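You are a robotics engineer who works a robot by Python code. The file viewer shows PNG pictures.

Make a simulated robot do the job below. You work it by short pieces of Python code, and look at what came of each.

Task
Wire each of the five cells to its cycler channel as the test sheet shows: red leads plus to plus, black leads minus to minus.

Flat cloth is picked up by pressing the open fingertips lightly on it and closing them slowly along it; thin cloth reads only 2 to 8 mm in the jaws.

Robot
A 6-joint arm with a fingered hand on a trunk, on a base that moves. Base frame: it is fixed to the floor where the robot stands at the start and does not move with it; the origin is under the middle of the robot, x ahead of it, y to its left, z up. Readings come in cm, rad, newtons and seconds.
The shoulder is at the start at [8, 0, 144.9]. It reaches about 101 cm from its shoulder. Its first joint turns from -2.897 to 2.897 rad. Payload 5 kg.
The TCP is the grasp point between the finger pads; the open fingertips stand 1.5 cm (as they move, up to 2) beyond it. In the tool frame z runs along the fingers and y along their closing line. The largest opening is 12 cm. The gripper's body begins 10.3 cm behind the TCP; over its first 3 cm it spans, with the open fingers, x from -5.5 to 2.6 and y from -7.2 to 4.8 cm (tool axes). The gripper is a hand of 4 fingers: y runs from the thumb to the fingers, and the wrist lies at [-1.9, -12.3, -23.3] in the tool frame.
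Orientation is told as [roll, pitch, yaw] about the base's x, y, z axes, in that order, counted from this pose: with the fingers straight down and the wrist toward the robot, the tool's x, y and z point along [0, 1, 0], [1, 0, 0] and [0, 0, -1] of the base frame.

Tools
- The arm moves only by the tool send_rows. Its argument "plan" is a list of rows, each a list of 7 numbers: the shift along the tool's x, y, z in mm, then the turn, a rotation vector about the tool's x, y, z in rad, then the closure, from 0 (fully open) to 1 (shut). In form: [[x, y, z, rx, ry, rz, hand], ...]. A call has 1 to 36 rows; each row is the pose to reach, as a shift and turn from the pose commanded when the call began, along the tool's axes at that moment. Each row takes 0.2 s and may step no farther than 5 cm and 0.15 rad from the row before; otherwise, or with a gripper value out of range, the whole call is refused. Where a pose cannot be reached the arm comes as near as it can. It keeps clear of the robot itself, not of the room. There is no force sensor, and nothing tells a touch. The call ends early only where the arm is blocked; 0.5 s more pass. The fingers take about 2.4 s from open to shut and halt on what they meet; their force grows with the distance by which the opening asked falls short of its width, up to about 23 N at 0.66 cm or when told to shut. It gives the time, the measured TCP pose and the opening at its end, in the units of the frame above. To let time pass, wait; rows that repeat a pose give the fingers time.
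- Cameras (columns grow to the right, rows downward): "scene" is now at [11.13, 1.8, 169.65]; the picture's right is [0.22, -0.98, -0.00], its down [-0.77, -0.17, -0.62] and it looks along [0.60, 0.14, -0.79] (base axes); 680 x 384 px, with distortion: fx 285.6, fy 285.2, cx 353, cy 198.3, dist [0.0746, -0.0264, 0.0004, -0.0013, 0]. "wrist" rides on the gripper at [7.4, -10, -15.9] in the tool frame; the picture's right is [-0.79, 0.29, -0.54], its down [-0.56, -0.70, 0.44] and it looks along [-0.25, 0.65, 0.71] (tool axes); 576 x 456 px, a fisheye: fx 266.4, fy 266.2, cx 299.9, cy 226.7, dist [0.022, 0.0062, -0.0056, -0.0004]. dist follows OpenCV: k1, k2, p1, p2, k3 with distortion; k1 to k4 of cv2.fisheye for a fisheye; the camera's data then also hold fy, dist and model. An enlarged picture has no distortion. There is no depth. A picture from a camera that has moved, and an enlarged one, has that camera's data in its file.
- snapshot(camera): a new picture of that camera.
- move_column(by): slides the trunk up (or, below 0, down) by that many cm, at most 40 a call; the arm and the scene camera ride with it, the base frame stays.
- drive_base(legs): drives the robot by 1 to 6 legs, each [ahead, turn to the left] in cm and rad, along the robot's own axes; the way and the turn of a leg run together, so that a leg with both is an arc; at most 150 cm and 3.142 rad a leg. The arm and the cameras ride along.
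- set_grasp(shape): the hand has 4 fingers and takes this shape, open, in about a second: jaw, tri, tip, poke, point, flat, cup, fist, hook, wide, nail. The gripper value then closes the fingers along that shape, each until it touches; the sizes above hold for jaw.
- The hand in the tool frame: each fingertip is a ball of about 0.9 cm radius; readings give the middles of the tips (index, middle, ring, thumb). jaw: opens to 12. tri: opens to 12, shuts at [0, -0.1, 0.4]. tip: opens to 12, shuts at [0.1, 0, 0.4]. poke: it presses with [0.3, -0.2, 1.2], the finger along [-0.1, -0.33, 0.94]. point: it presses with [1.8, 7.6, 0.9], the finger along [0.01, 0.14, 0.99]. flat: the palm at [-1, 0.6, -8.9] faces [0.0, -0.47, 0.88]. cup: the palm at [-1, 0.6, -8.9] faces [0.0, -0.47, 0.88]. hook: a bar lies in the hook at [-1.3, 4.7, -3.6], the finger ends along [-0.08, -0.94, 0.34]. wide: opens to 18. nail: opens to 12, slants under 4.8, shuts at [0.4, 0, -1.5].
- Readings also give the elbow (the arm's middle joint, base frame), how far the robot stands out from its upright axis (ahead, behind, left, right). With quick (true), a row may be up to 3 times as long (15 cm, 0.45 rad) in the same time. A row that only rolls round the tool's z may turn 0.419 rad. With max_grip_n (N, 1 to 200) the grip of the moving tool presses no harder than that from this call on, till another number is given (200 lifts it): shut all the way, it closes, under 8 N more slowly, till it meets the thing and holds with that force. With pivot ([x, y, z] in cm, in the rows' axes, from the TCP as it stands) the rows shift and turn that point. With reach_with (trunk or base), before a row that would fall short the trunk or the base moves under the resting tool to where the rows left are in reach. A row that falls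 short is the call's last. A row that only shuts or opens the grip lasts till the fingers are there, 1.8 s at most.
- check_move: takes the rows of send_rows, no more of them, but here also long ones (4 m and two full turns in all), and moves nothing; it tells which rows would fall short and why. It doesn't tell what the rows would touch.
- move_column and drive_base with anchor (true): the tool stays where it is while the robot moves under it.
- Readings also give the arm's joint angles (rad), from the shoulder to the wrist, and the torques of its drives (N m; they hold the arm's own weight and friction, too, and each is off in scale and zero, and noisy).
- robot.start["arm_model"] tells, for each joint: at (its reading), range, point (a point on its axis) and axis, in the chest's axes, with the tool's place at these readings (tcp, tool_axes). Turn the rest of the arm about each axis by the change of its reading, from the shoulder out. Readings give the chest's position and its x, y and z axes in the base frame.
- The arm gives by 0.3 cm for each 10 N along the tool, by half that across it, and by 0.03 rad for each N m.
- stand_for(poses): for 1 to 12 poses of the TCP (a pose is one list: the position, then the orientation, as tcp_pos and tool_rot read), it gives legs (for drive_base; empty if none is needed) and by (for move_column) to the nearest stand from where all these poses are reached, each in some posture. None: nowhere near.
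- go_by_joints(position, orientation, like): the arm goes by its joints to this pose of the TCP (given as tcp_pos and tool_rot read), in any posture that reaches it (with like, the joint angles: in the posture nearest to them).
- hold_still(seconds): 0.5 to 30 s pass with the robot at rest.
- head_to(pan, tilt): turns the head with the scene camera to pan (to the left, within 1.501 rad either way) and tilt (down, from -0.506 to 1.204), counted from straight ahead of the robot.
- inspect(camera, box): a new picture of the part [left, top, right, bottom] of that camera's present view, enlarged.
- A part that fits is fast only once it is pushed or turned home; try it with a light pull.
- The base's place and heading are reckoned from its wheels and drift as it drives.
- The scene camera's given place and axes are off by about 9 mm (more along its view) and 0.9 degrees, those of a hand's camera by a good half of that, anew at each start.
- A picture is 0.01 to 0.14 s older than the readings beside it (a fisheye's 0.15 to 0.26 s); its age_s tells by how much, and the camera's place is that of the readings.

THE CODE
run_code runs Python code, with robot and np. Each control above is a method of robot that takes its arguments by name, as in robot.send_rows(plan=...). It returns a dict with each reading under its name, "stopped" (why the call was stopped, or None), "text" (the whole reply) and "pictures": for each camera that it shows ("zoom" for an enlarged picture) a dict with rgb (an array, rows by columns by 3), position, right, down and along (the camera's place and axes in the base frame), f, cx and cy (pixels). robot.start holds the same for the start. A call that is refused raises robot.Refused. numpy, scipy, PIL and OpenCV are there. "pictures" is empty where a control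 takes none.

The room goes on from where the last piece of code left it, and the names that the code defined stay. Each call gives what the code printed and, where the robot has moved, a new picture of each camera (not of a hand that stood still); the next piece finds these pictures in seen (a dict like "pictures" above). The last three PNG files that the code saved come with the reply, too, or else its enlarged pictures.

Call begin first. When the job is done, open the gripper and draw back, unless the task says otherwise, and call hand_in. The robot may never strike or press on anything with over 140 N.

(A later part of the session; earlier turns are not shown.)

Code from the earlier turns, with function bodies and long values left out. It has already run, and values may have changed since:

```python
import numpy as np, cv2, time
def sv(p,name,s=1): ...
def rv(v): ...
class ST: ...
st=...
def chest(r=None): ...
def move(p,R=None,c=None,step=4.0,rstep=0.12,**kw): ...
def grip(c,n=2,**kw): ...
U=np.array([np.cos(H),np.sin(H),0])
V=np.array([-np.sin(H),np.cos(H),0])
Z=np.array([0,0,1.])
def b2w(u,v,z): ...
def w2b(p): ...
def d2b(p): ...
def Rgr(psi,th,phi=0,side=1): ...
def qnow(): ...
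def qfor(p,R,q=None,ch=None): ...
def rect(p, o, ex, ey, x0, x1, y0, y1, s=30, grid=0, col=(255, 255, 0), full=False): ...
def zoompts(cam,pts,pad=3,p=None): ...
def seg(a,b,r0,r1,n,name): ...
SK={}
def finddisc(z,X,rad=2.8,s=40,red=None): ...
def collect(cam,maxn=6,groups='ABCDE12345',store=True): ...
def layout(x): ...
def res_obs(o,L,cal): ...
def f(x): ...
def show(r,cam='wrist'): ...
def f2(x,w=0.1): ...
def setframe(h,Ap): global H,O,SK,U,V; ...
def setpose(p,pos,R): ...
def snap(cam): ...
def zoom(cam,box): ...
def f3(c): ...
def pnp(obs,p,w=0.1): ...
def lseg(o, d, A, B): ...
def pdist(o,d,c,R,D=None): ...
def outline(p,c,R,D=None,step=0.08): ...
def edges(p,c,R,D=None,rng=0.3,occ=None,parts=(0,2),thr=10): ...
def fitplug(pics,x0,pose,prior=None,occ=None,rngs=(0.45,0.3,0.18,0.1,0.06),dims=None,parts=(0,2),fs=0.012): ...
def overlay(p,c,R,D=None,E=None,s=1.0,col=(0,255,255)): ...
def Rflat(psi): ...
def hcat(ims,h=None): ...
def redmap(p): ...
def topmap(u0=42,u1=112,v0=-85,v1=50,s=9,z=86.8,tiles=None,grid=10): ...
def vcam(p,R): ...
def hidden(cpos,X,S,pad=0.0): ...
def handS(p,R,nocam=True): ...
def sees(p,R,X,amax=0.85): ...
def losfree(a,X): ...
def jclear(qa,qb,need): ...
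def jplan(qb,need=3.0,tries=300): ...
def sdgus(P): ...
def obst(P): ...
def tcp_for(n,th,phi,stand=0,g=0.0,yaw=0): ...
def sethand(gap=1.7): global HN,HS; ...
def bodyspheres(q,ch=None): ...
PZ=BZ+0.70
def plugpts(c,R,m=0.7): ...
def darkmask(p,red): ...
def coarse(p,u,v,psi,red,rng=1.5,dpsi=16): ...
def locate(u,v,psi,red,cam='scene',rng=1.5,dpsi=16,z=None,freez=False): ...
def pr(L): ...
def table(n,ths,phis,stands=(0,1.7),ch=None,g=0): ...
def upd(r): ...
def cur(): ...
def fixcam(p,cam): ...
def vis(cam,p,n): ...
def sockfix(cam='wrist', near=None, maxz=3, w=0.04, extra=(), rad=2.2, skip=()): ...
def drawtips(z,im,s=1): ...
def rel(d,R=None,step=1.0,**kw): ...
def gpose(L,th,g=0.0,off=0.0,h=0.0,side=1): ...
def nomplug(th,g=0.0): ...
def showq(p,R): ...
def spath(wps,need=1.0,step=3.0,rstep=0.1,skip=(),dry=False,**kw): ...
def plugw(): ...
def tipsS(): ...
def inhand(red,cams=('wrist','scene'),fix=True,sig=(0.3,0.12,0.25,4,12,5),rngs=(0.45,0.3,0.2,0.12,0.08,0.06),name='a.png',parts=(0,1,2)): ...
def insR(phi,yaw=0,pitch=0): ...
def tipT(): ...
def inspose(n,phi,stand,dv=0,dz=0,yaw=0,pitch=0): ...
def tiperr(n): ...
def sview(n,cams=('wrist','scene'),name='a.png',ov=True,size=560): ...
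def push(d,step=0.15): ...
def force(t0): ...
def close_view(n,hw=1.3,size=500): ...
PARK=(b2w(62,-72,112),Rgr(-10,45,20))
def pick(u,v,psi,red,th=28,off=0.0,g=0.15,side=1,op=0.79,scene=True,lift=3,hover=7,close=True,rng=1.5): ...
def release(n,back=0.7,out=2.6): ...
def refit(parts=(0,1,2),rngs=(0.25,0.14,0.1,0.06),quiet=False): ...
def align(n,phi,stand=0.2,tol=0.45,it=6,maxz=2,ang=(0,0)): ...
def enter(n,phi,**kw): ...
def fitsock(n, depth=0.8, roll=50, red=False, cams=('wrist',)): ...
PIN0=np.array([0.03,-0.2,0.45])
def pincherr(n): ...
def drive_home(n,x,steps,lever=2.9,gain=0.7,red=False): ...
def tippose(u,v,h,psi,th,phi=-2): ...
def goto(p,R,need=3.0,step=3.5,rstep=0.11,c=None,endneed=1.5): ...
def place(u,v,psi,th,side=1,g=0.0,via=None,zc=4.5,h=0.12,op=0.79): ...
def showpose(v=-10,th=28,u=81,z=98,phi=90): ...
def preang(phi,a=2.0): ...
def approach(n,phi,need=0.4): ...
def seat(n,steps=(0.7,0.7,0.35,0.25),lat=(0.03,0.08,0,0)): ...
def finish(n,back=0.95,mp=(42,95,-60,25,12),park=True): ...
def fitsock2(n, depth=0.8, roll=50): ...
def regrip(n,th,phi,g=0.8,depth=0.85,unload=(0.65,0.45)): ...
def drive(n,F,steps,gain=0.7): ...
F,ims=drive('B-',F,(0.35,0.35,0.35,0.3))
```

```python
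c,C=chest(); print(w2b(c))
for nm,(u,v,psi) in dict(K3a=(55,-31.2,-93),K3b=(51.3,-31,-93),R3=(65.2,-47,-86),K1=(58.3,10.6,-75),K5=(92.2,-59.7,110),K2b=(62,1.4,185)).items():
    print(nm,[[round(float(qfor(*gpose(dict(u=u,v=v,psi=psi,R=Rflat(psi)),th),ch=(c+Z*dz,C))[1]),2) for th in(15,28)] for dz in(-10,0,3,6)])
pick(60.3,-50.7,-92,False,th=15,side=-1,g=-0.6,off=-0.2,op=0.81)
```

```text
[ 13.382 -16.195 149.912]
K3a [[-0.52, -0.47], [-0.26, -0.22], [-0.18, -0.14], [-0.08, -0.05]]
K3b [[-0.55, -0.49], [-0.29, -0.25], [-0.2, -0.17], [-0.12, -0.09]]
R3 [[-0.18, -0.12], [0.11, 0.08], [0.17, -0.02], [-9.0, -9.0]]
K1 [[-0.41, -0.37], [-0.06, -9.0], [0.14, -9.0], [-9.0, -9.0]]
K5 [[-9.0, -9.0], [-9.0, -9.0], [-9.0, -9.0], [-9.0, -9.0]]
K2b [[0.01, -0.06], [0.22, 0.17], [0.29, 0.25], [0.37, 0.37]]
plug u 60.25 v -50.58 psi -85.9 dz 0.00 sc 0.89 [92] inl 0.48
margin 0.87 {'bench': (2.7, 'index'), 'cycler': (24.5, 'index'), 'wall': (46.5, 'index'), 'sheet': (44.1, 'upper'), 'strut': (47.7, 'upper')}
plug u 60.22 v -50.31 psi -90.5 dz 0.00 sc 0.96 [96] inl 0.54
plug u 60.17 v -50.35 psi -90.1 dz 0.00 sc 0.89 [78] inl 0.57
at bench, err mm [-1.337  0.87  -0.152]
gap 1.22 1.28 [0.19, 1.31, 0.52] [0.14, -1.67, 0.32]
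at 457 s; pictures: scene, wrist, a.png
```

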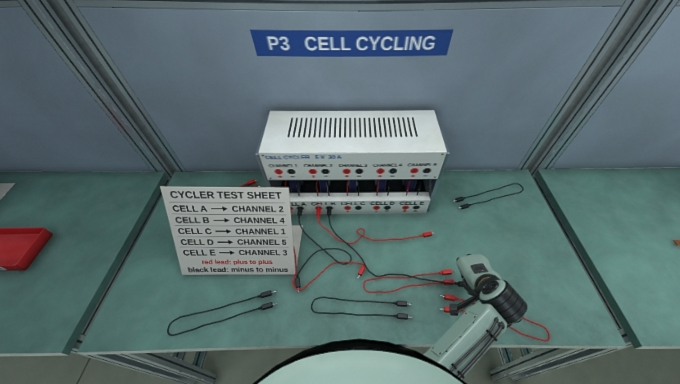

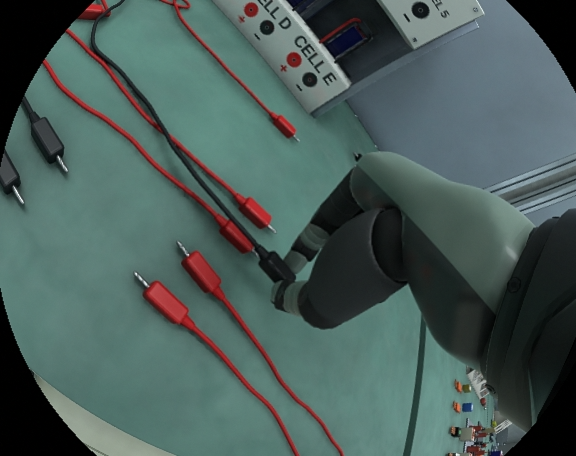

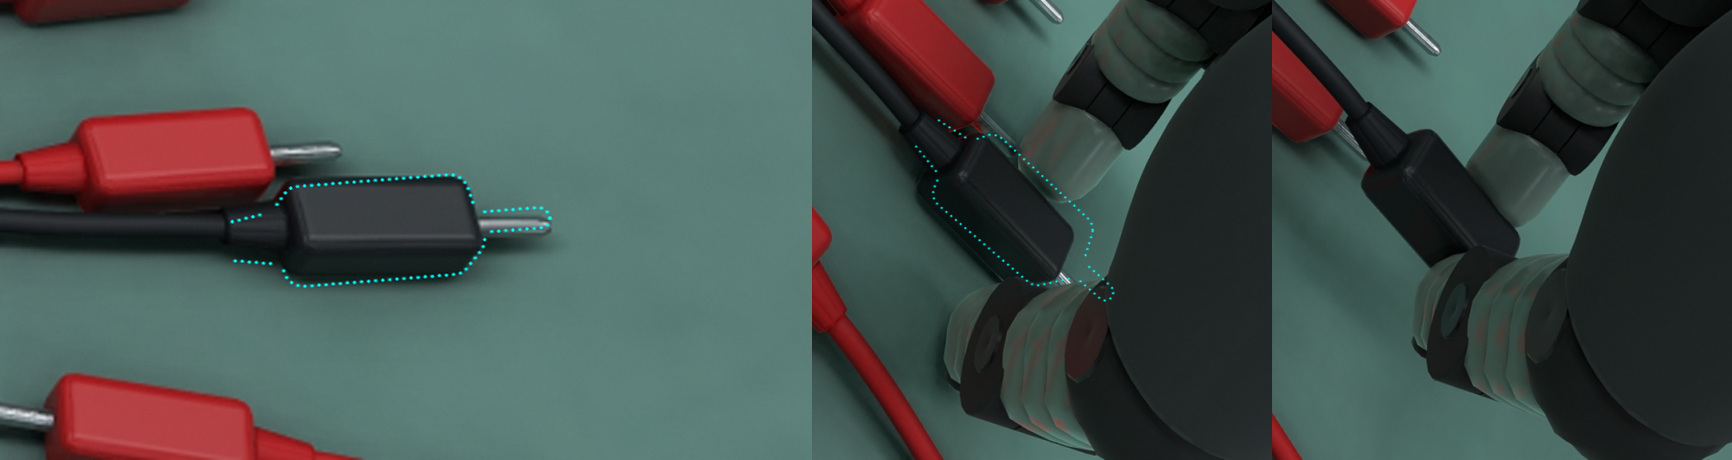

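```python
p,R=cur()
place(76,-55.5,-80,15,side=-1,g=-0.6,via=[(b2w(64,-48,98),R),(b2w(78,-53,98),R)])
goto(*PARK,need=5); sv(topmap(42,95,-75,25,11),'b.png')
```

```text
at 470 s; pictures: scene, wrist, b.png
```

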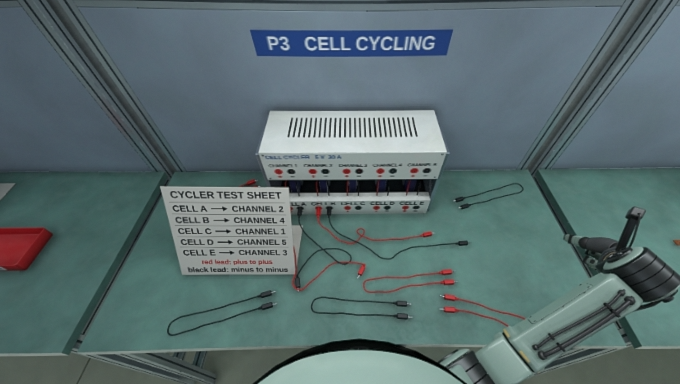

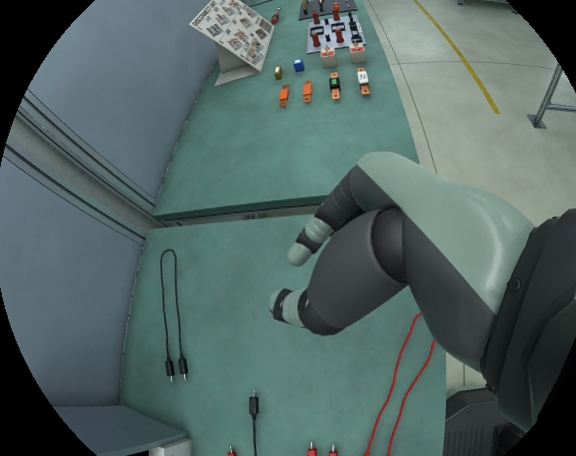

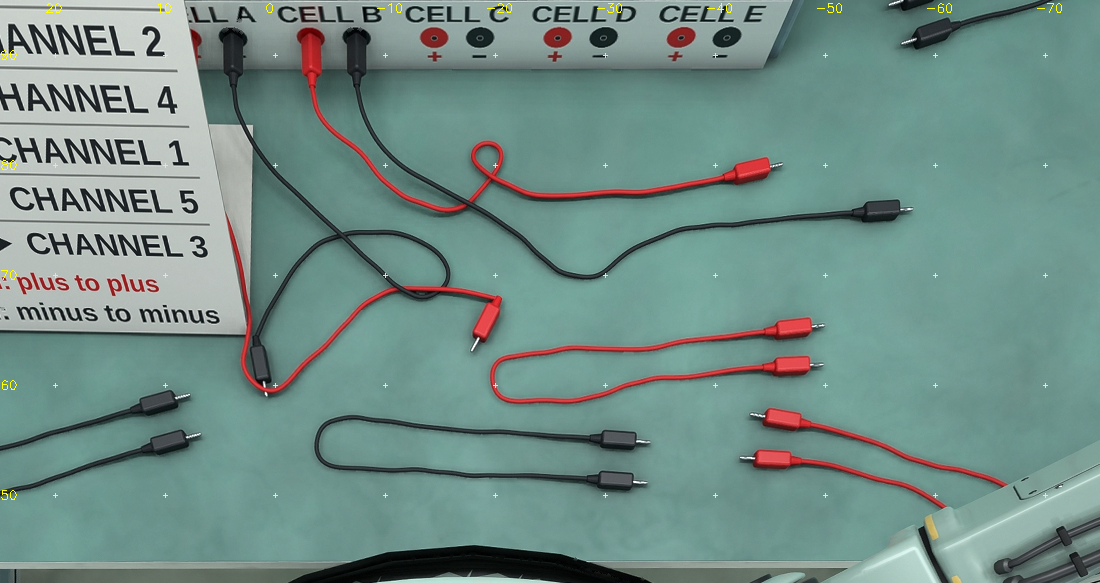

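```python
pick(57,-46.1,81,True,th=28,g=0.5,off=0.25)
```

```text
plug u 56.79 v -46.00 psi 79.9 dz -0.00 sc 1.00 [119] inl 0.97
margin 0.51 {'bench': (2.5, 'ring'), 'cycler': (27.7, 'index'), 'wall': (49.8, 'index'), 'sheet': (46.3, 'upper'), 'strut': (50.5, 'upper')}
plug u 56.74 v -45.89 psi 79.9 dz -0.00 sc 0.36 [38] inl 1.00
plug u 56.68 v -45.82 psi 79.4 dz -0.00 sc 0.67 [69] inl 0.91
at bench, err mm [-2.541 -2.438  0.706]
gap 1.03 1.03 [0.23, 1.33, 0.51] [0.37, -1.51, 0.29]
at 480 s; pictures: scene, wrist, a.png
```

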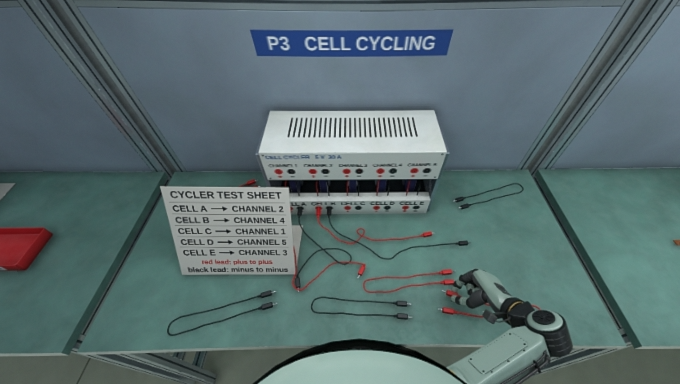

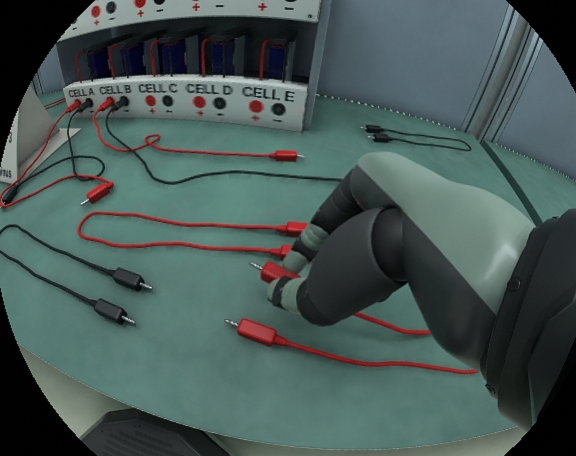

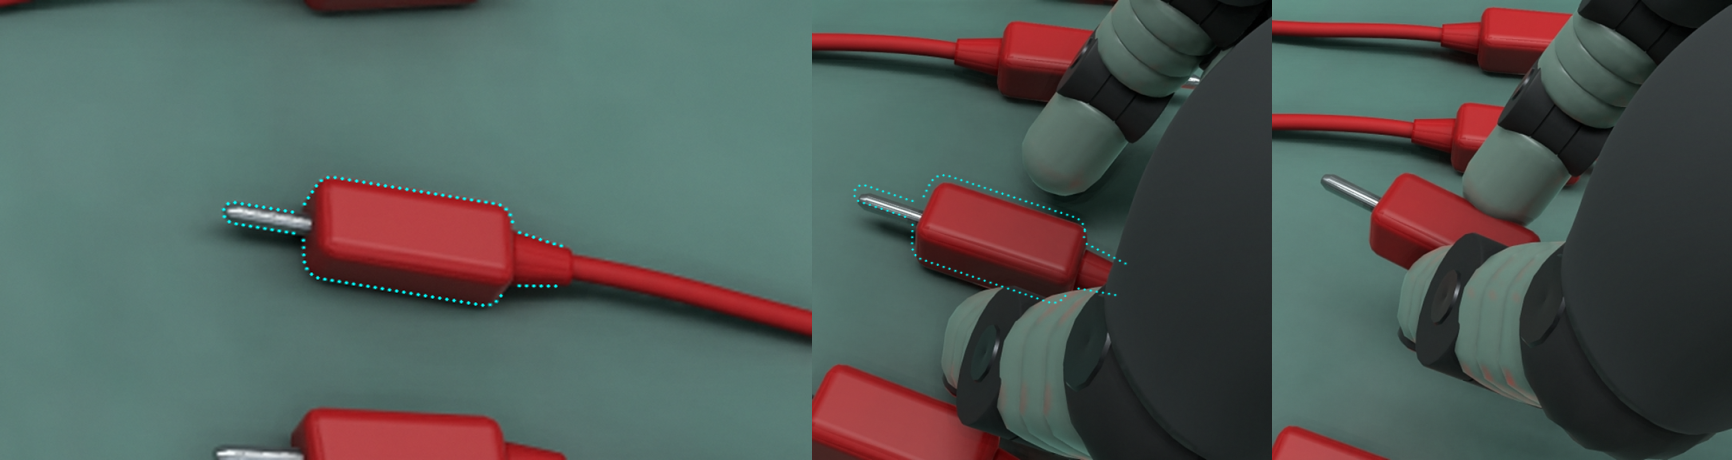

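```python
def yawfit():
    c0,R0_=plugw(); z=zoompts('wrist',plugpts(c0,R0_,0.9),pad=1); best=None; p,R=cur(); pin=p+R@PIN0
    for y0 in(-12,-6,0,6,12):
        pose=lambda x:(pin+rv(R0_[:,2]*x[2]/3)@(c0-pin)+R0_[:,0]*x[0]+R0_[:,1]*x[1],rv(R0_[:,2]*x[2]/3)@R0_)
        x,inf=fitplug([z],[0,0,np.radians(y0)*3],pose,prior=lambda x:x/np.array([0.3,0.2,0.6])*0.012,occ=tipsS(),rngs=(0.35,0.2,0.1,0.06),parts=(0,1,2))
        sc=inf['n'][0]*inf['inl']
        if best is None or sc>best[0]: best=(sc,)+pose(x)
    st.pl=(R.T@(best[1]-p),R.T@best[2]); y=np.degrees(np.arcsin(st.pl[1][1,0])); print('yaw in pinch %.1f score %.0f c'%(y,best[0]),st.pl[0]); st.yim=overlay(z,best[1],best[2]); return y
def reclose(lift=3):
    rel(-Z*(lift-0.05),step=0.6); grip(0.81); sethand(2.3)
    c,Rp=plugw(); b=w2b(c); L=locate(b[0],b[1],np.degrees(np.arctan2(Rp[:,0]@V,Rp[:,0]@U)),st.L['red'],cam='wrist',rng=0.6,dpsi=12); pr(L); return L
y=yawfit(); i0=st.yim
L=reclose(); 
pick(L['u'],L['v'],L['psi'],True,th=28,g=0.5,off=0.1,scene=False,hover=2.6,op=0.81) if False else None
rel(Z*0.5); move(*gpose(L,28,0.5,0,0.5),step=0.5); move(*gpose(L,28,0.5,0,0.0),step=0.3)
r=grip(1.0); sethand(1.4); rel(Z*3,step=0.8); print(st.r['fingertips']); c,Rp=nomplug(28,0.5); st.pl=(c+np.array([-0.07,-0.2,0.1]),Rp); y=yawfit()
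sv(hcat([i0,L['im'],st.yim],450),'a.png')
```

```text
yaw in pinch 8.8 score 65 c [ 0.58  -0.209  1.116]
plug u 56.53 v -45.80 psi 75.6 dz -0.00 sc 0.74 [77] inl 0.86
[[0.3, 1.01, 0.46], [-1.09, -0.31, -6.92], [-3.27, -0.48, -7.75], [0.08, -1.61, 0.25]]
yaw in pinch -6.5 score 60 c [ 0.291 -0.327  1.198]
at 488 s; pictures: scene, wrist, a.png
```

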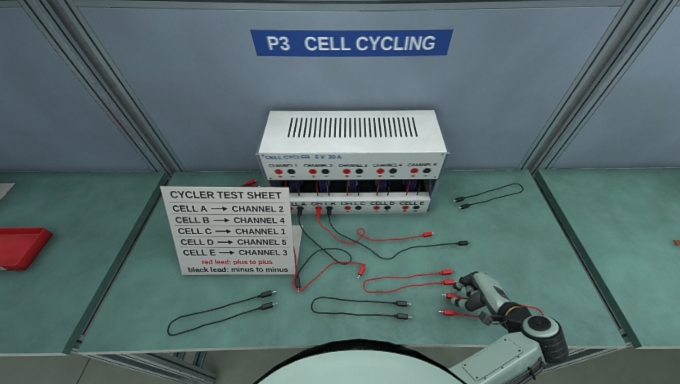

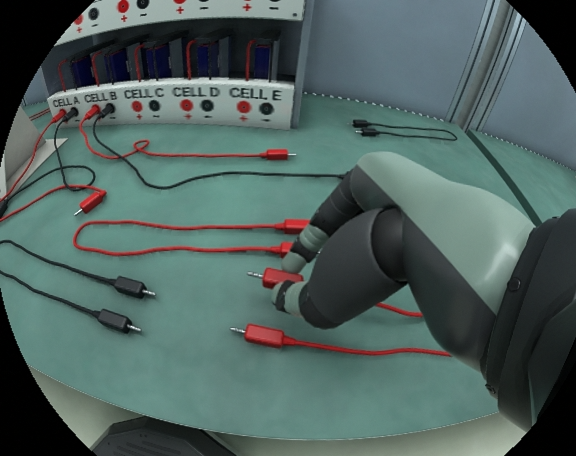

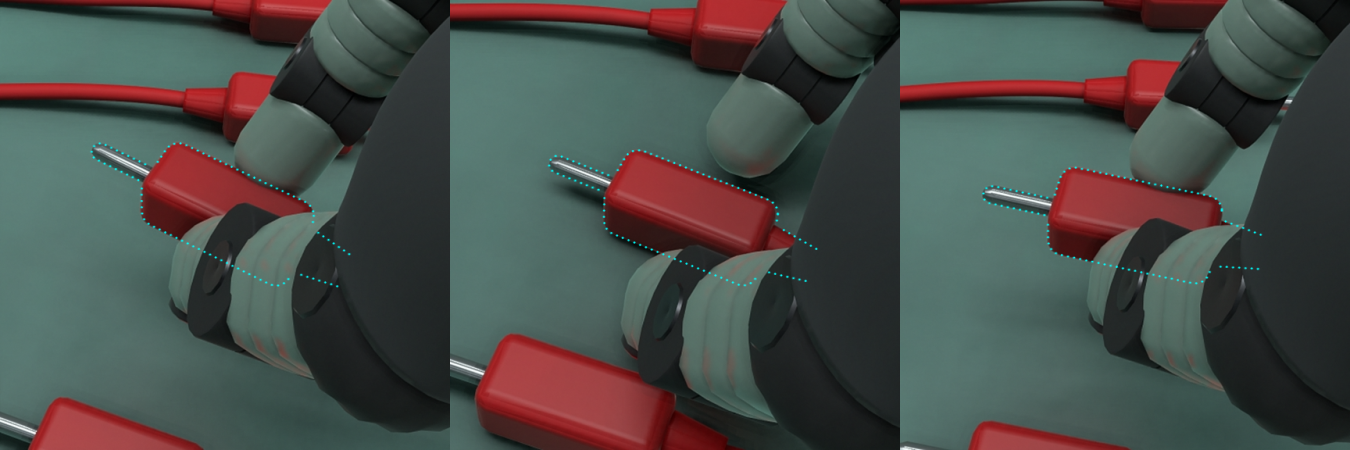

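```python
p,R=cur(); spath([(p+Z*9,R),(b2w(70,-38,100),Rgr(50,28,20)),showpose(-20)],step=2.5)
inhand(True,sig=(0.3,0.15,0.3,4,12,8),name='b.png')
e=approach('C+',48)
```

```text
fix [(6, [0.0, 1.5, 1.1], 0.03), (4, [2.4, 0.7, -1.2], 0.02)]
inhand c [ 0.17  -0.186  1.03 ] th 32.8 yaw -7.5 roll -0.3 tip [ 2.661 -0.578  2.638] [74, 91] inl 0.82
  refit x mm [-0.44 -0.74 -2.51] tip shift [-1.66 -2.66  0.92] [59] inl 0.78
  tip err mm [-8.95  2.05  0.36] ang [ 3.4 -0.2] C+C-D+D- rms 0.02
  refit x mm [-0.03 -0.1   0.01] tip shift [-0.06 -0.07  0.02] [64] inl 0.91
  tip err mm [-2.11 -0.04 -0.54] ang [-1.5 -1.7] C-D+D- rms 0.01
  tip err mm [-3.42  0.07 -1.22] ang [-1.5 -1.7] C-D+D- rms 0.01
  tip err mm [-1.46  0.03  0.51] ang [-1.5 -1.8] C-D+D- rms 0.01
  refit x mm [-0.14  0.1   0.36] tip shift [ 0.07  0.42 -0.21] [40] inl 0.93
entered [ 3.443 -0.352  0.767] [-2.078 -1.951] F [ 2.824  0.039 -0.423]
at 502 s; pictures: scene, wrist, b.png, a.png
```

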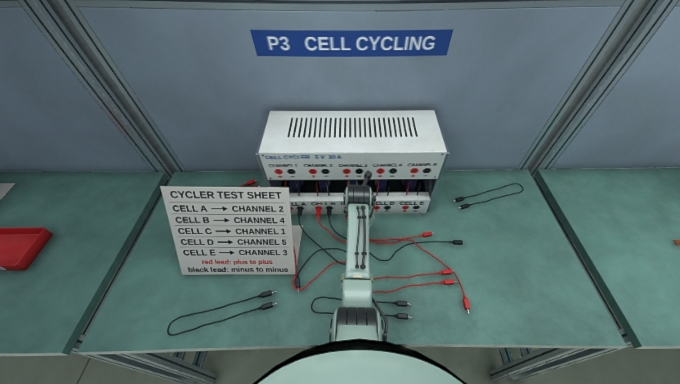

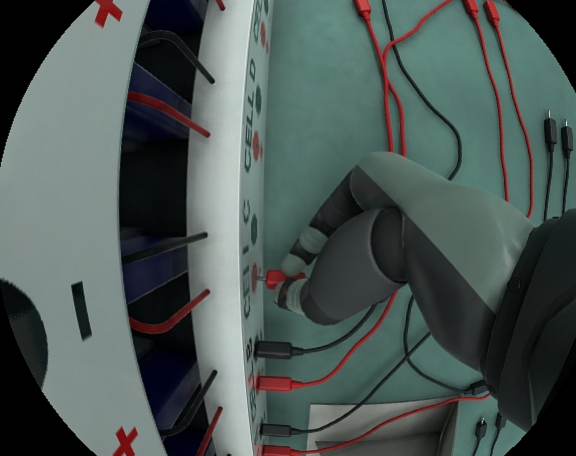

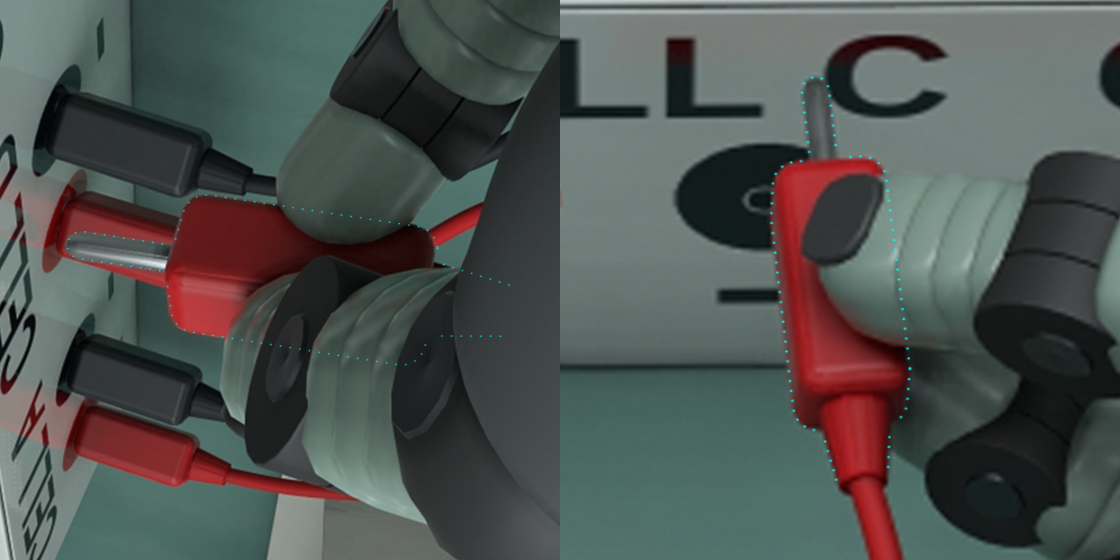

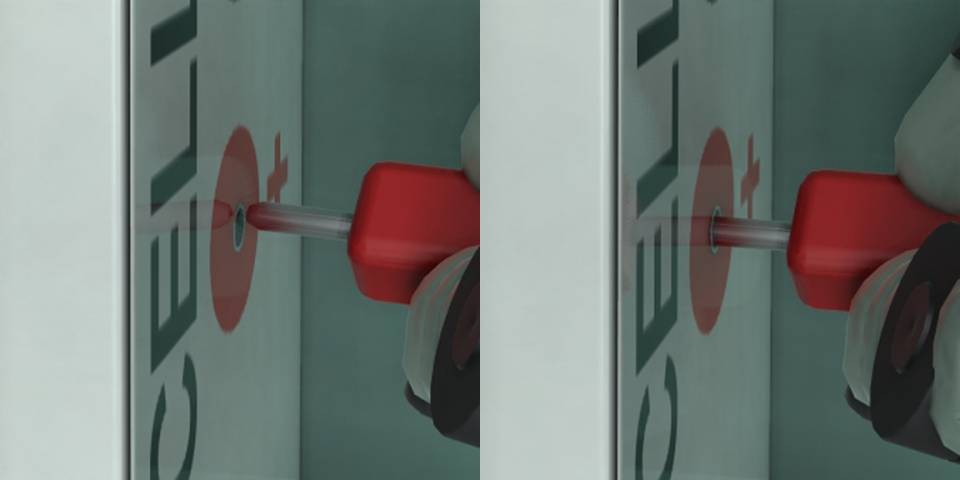

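```python
def home(n,phi,depth=0.35,maxn=7):
    F=fitsock2(n,depth,phi-4); ims=[]; stuck=0
    for k,d in enumerate([0.4,0.4,0.4,0.35,0.3,0.25,0.25][:maxn]):
        d0=F['depth']; F,im=drive(n,F,(d,)); ims+=im; f=force(st.t0)[0]
        if F['depth']>1.33 and f>9: break
        if f>15.5 and F['depth']-d0<0.08: break
    sv(hcat(ims[-4:]),'a.png'); st.F=F; return F
F=home('C+',48)
```

```text
C+ depth mm 3.7 tilt 2.6 roll 38.9 [41] inl 1.00
   C+ depth mm 3.7 tilt 7.4 roll 88.3 [17] inl 0.78
   push 0.4 lat [-0.8 -0.9] F [ 0.3  2.  -0.8] 3 [0.3, 0.77, 0.53] [-0.22, -1.01, 0.25]
   C+ depth mm 7.7 tilt -2.5 roll 105.2 [13] inl 0.71
   push 0.4 lat [-1.4 -0.4] F [ 1.4  1.1 -0.2] 3 [0.25, 0.74, 0.4] [-0.12, -0.66, 0.16]
   C+ depth mm 8.0 tilt -1.9 roll 104.9 [12] inl 0.62
   push 0.4 lat [ 1.  -0.2] F [ 3.5  2.2 -2.2] 3 [0.3, 0.58, 0.35] [-0.01, -0.5, 0.19]
   C+ depth mm 9.4 tilt -2.7 roll 105.0 [5] inl 0.50
   push 0.35 lat [0.7 0. ] F [-0.2  0.2  0.5] 2 [0.3, 0.58, 0.35] [-0.06, -0.58, 0.19]
   C+ depth mm 10.6 tilt 3.9 roll 105.1 [5] inl 0.50
   push 0.3 lat [0.7 0.5] F [ 0.6 -0.4  0.6] 0 [0.3, 0.58, 0.35] [-0.06, -0.58, 0.19]
   C+ depth mm 11.6 tilt -0.5 roll 104.9 [4] inl 0.60
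   push 0.25 lat [-1.2 -0.2] F [-0.2 -0.9  3.2] 0 [0.3, 0.58, 0.35] [-0.08, -0.41, 0.15]
   C+ depth mm 15.4 tilt -2.4 roll 110.4 [18] inl 0.63
   push 0.25 lat [0. 0.] F [16.9 -5.1  6. ] 0 [0.74, 0.55, 0.51] [-0.01, -0.58, 0.14]
at 510 s; pictures: scene, wrist, a.png
```

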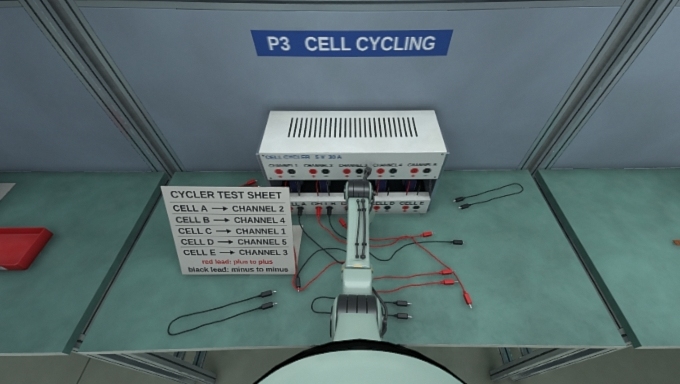

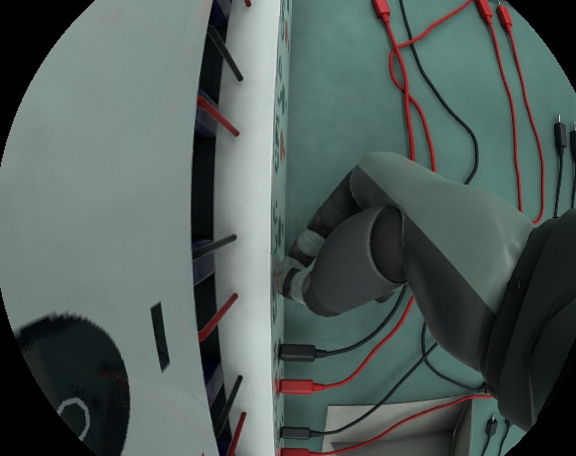

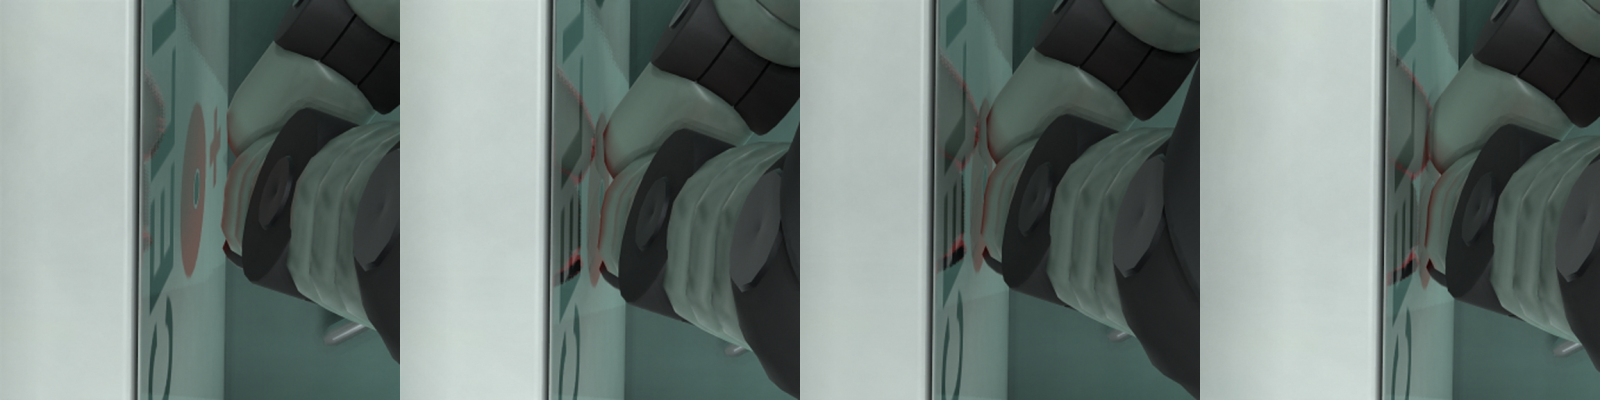

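```python
push(-1.5,step=0.5); grip(0.79); sethand(2.5)
p,R=cur(); spath([(p-U*2+Z*3-V*1,R),(p-U*5+Z*8-V*4,R)],need=0.3,step=1.5)
goto(*PARK,need=5); sv(topmap(42,95,-75,25,11),'b.png')
sv(zoompts('scene',[b2w(u,v,PZ) for u in(76,92) for v in(-4,-26)]),'a.png',1.4)
```

```text
at 520 s; pictures: scene, wrist, b.png, a.png
```

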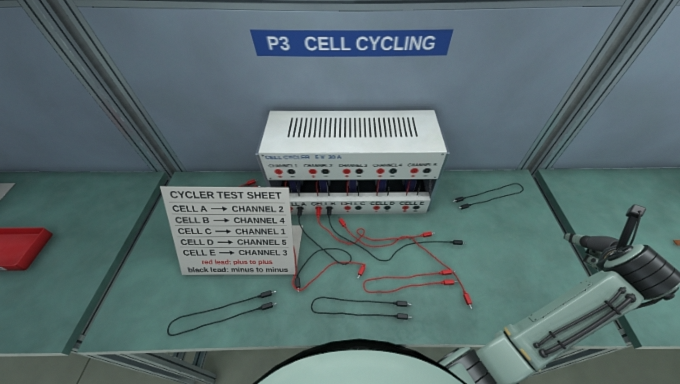

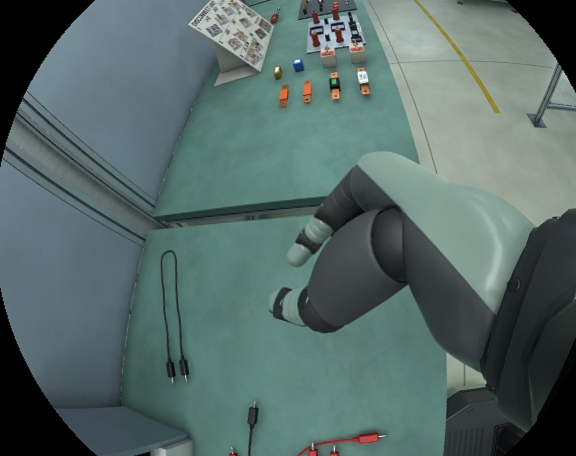

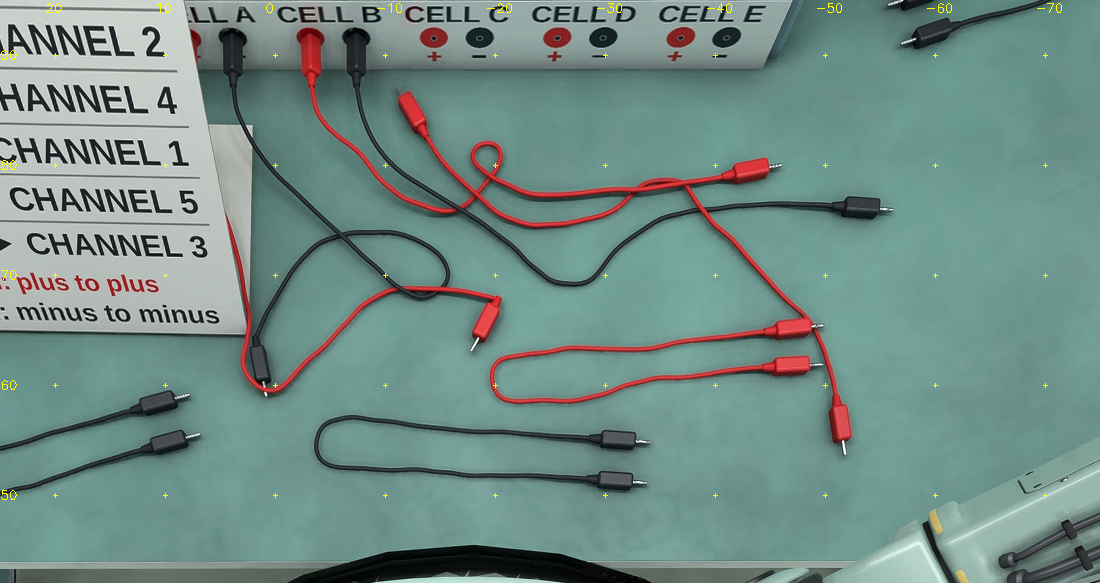

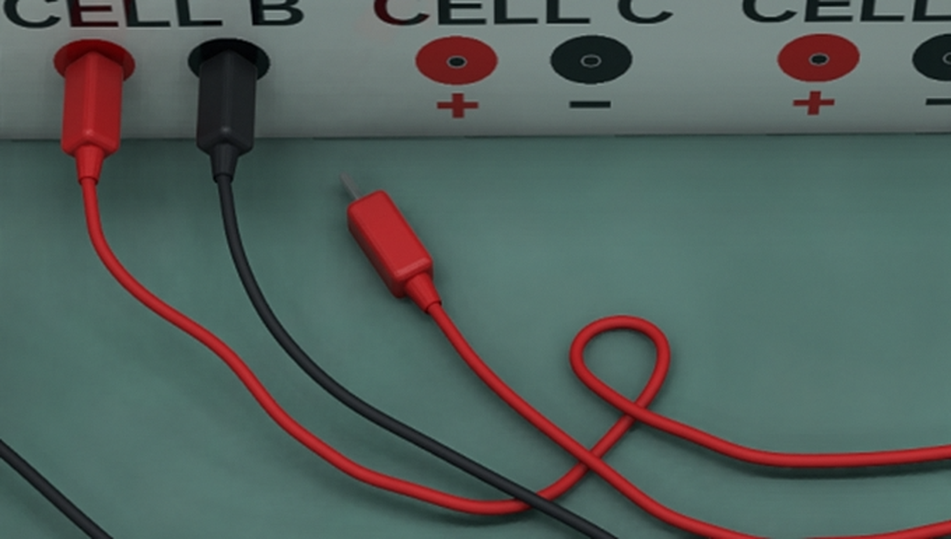

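```python
s=open('lib9.py').read()
s=s.replace("close=True,rng=1.5):","close=True,rng=1.5,h=-0.2,fn=18):").replace("p,R=gpose(L,th,g,off,0.0,side); move(p,R,step=0.3);","t0=np.array(st.r['joint torques']); p,R=gpose(L,th,g,off,h,side); move(p,R,step=0.3); print('press',np.round(force(t0),1));")
s=s.replace("r=grip(1.0,max_grip_n=200)","r=grip(1.0,max_grip_n=fn)").replace("ims.append(zoom('wrist',[240,220,345,325])['rgb'])","ims.append((yawfit(),st.yim)[1] if side==1 else zoom('wrist',[240,220,345,325])['rgb'])")
open('lib9.py','w').write(s); exec(s[s.index('def pick'):s.index('def enter')])
def tipgap(): ft=st.r['fingertips']; return ft[0][1]-ft[3][1]
pick(84.7,-12.4,29,True,th=28,g=0.5,off=0.2,op=0.81)
sv(zoompts('scene',[b2w(u,v,PZ) for u in(72,82) for v in(-28,-44)]),'b.png')
```

```text
plug u 84.67 v -12.49 psi 30.2 dz -0.00 sc 1.00 [104] inl 0.95
margin 1.04 {'bench': (2.5, 'ring'), 'cycler': (2.8, 'index'), 'wall': (25.3, 'index'), 'sheet': (3.4, 'cam'), 'strut': (10.3, 'cam')}
plug u 84.69 v -12.51 psi 29.9 dz -0.00 sc 0.36 [40] inl 1.00
plug u 84.67 v -12.50 psi 29.7 dz -0.00 sc 0.66 [70] inl 0.94
press [ 5.1 -0.6 -8.7]
at bench, err mm [0.655 2.269 2.358]
gap 0.89 0.83 [0.41, 1.29, 0.52] [0.02, -1.43, 0.29]
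yaw in pinch -7.2 score 68 c [ 0.198 -0.279  1.016]
at 532 s; pictures: scene, wrist, a.png, b.png
```

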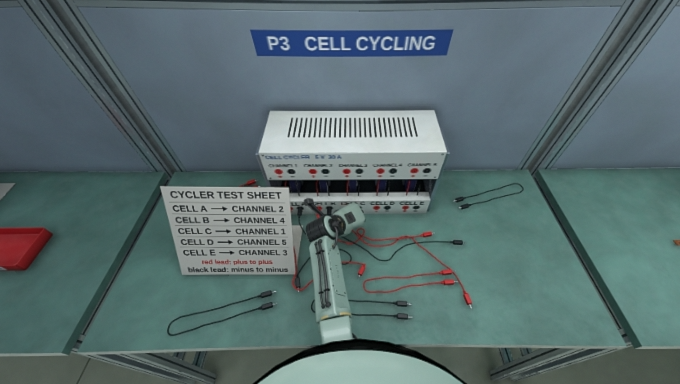

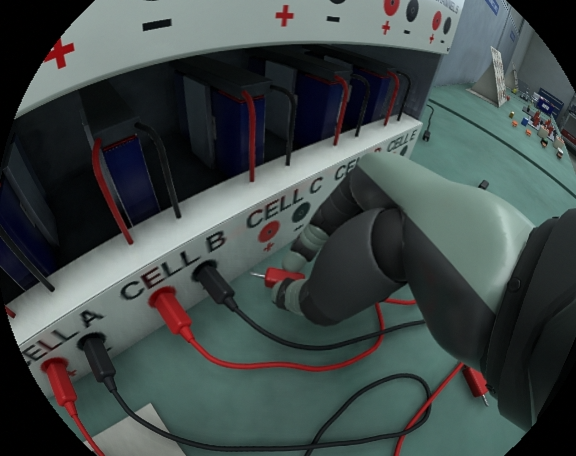

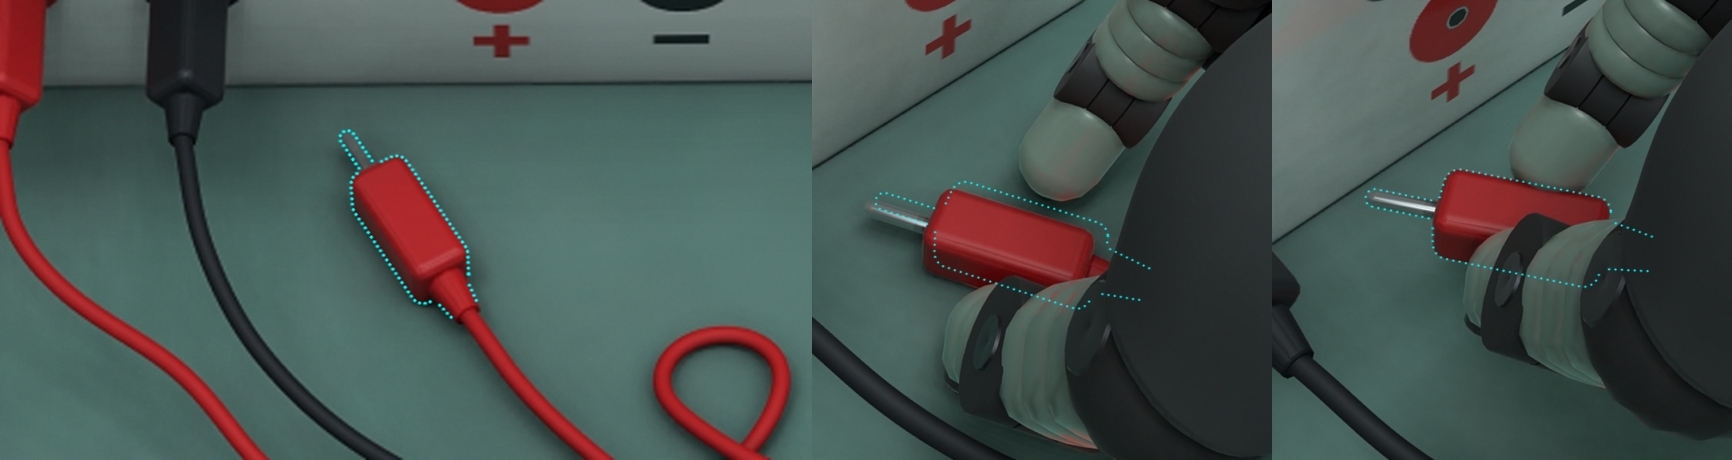

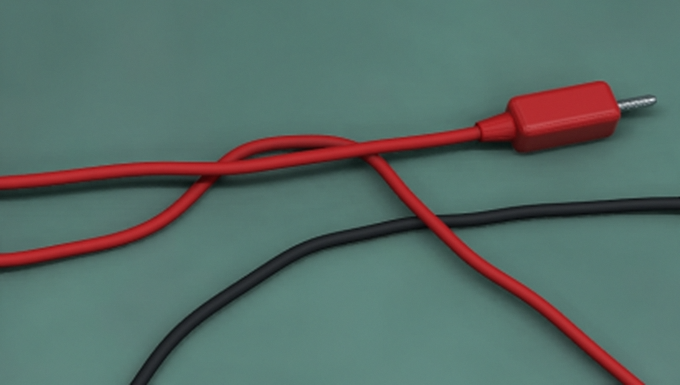

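```python
def home(n,phi,F=None,steps=(0.35,0.3,0.3,0.3,0.3,0.25,0.25,0.2),fmax=12.5):
    F=F or fitsock2(n,0.35,phi-4); ims=[]; g0=tipgap(); res='more'
    for d in steps:
        d0=F['depth']; r0=F['roll']; F,im=drive(n,F,(d,)); ims+=im; f=force(st.t0)[0]
        if tipgap()<min(g0-0.3,2.3) or abs(F['roll']-r0)>14: res='slip'; break
        if F['depth']>1.33 and f>9: res='home'; break
        if f>fmax and F['depth']-d0<0.08: res='stuck'; break
    sv(hcat(ims[-4:]),'a.png'); st.F=F; print('RESULT',res); return res
p,R=cur(); spath([(p+Z*3-U*2-V*2,R),showpose(-18)],step=2)
inhand(True,sig=(0.3,0.15,0.3,4,12,8),name='b.png'); print(tipgap())
e=approach('C+',48); print(tipgap())
```

```text
fix [(6, [0.3, -1.7, 0.7], 0.02), (3, [2.1, 0.2, -1.2], 0.03)]
inhand c [ 0.117 -0.155  1.182] th 30.0 yaw -7.5 roll -0.9 tip [ 2.685 -0.548  2.663] [74, 96] inl 0.82
2.7199999999999998
  refit x mm [-0.25 -0.33 -0.67] tip shift [-0.57 -0.81  0.25] [59] inl 0.72
  tip err mm [-7.84  1.35  0.53] ang [ 0.1 -1.3] C+C-D+D- rms 0.02
  refit x mm [ 0.23  0.04 -0.08] tip shift [ 0.18 -0.08  0.12] [73] inl 0.82
  tip err mm [-2.14 -0.44  0.25] ang [-1.3 -1.1] C-D+D- rms 0.00
  tip err mm [-2.14  0.53  0.17] ang [-1.3 -1.1] C-D+D- rms 0.01
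  refit x mm [-0.51  0.14  0.29] tip shift [-0.29  0.47 -0.38] [43] inl 0.95
entered [ 3.376  0.102 -0.656] [-1.793 -1.31 ] F [ 1.883 -0.543  0.741]
2.62
at 543 s; pictures: scene, wrist, b.png, a.png
```

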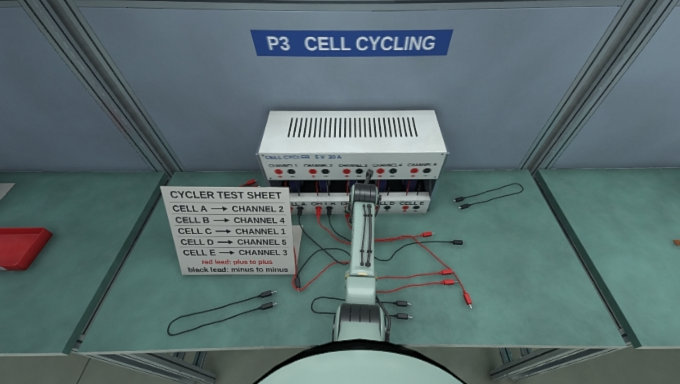

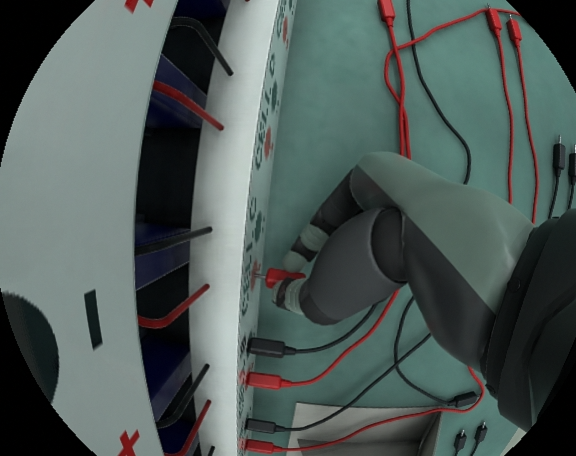

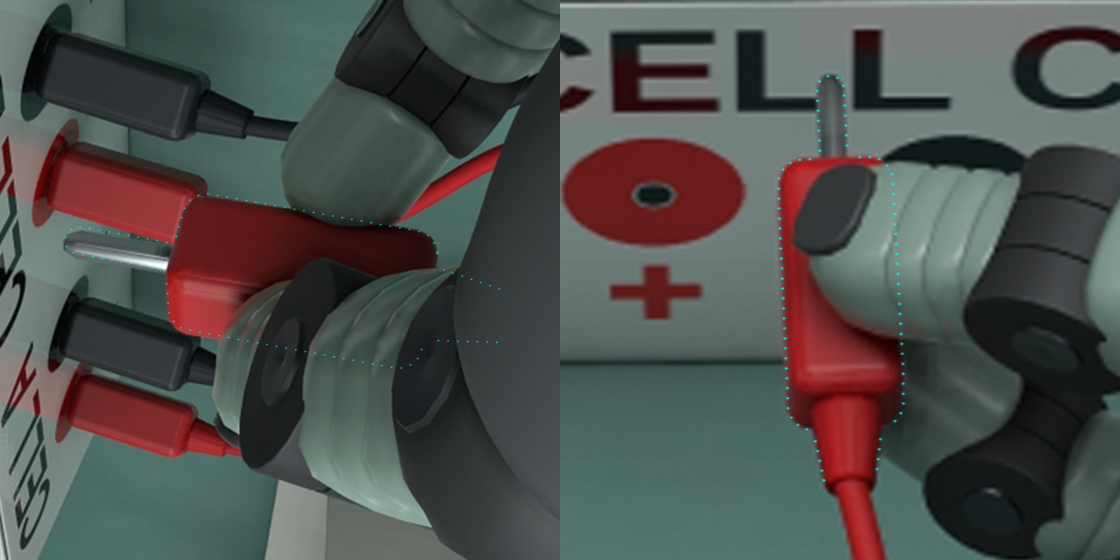

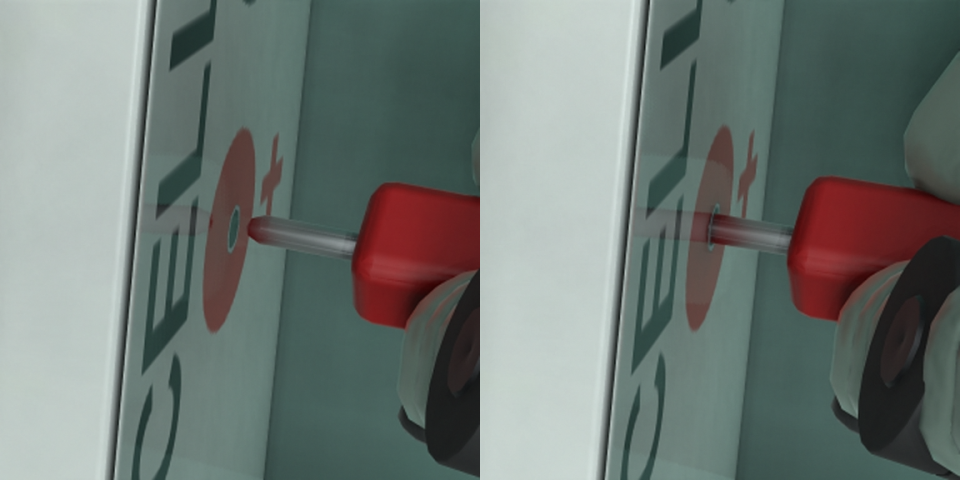

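```python
res=home('C+',48,steps=(0.3,0.25))
if res=='more' and st.F['depth']<0.7: res=home('C+',48,F=st.F,steps=(0.2,))
print(st.F['depth'],force(st.t0))
```

```text
C+ depth mm 3.4 tilt 2.1 roll 45.1 [43] inl 0.98
   C+ depth mm 4.6 tilt -0.5 roll 44.5 [41] inl 0.98
   push 0.3 lat [-0.9 -0.2] F [ 4.   0.6 -0.4] 3 [0.4, 1.24, 0.52] [-0.06, -1.38, 0.33]
   C+ depth mm 8.5 tilt 0.5 roll 40.1 [40] inl 0.80
   push 0.25 lat [ 0.2 -0.1] F [4.1 0.3 1.5] 0 [0.24, 1.23, 0.46] [-0.07, -1.39, 0.32]
RESULT more
0.8511139058052125 [4.135 0.328 1.48 ]
at 545 s; pictures: scene, wrist, a.png
```

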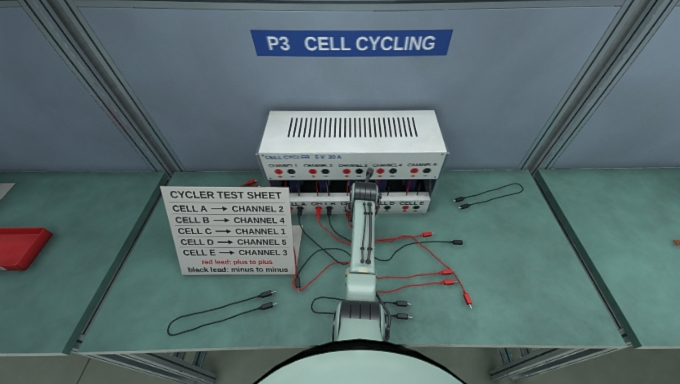

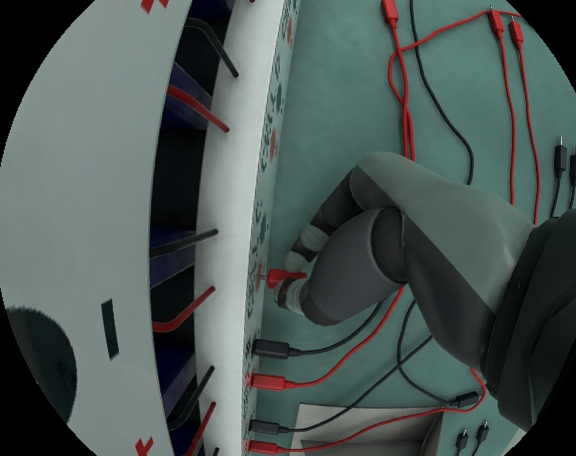

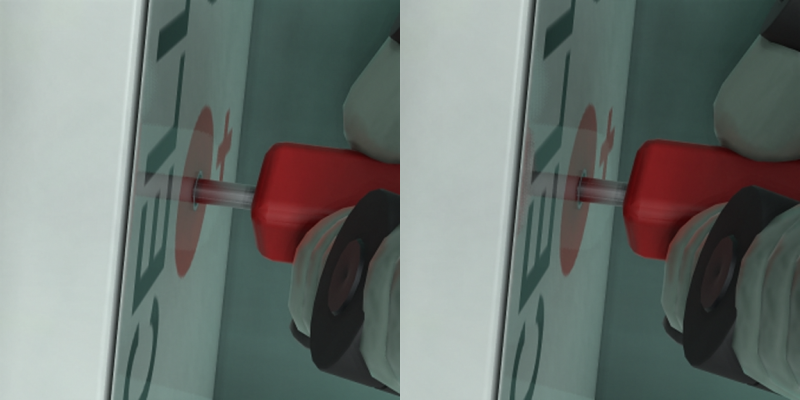

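```python
s=open('lib6.py').read().replace("<0.13: return False","<0.10: return False"); open('lib6.py','w').write(s); exec(s[s.index('def vis'):s.index('def sockfix')])
push(0.3); print(force(st.t0),tipgap()); i0=close_view('C+',size=420)
grip(1.0,n=1)
def regrip2(n,th,phi,unload=(0.4,),g=0.8):
    for d in unload: push(-d)
    print('unloaded',force(st.t0)); grip(0.8,max_grip_n=200); return regrip(n,th,phi,g=g,unload=())
F,ims=regrip2('C+',30,48); sv(hcat([i0]+ims,420),'b.png')
res=home('C+',48,F=F,fmax=15)
```

```text
[7.808 0.807 0.382] 2.51
unloaded [2.244 0.554 0.527]
unloaded [ 0.899  0.195 -1.408]
   C+ depth mm 7.6 tilt -1.8 roll 50.9 [62] inl 0.87
regrip err [ 0.551 -0.496 -1.237]
   C+ depth mm 7.4 tilt -4.6 roll 42.1 [71] inl 0.75
   C+ depth mm 7.4 tilt -3.6 roll 42.0 [72] inl 0.84
   push 0.35 lat [1.4 0.6] F [4.4 0.9 1.2] 3 [0.14, 1.32, 0.49] [-0.1, -1.35, 0.31]
   C+ depth mm 7.9 tilt -1.7 roll 42.5 [71] inl 0.90
   push 0.3 lat [1.1 0.7] F [8.8 2.7 0.9] 3 [0.14, 1.32, 0.49] [-0.1, -1.35, 0.31]
   C+ depth mm 8.9 tilt -1.0 roll 42.8 [69] inl 0.94
   push 0.3 lat [0.4 0.6] F [9.7 2.9 3. ] 3 [0.14, 1.32, 0.49] [-0.1, -1.35, 0.31]
   C+ depth mm 11.9 tilt -1.9 roll 41.3 [69] inl 0.86
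   push 0.3 lat [0.2 0.5] F [10.6  2.9 -0.5] 3 [0.14, 1.32, 0.49] [-0.1, -1.35, 0.31]
   C+ depth mm 15.9 tilt -1.4 roll 42.0 [66] inl 0.73
   push 0.3 lat [0. 0.] F [14.8  1.7  0.8] 3 [0.14, 1.32, 0.49] [-0.1, -1.35, 0.31]
RESULT home
at 557 s; pictures: scene, wrist, b.png, a.png
```

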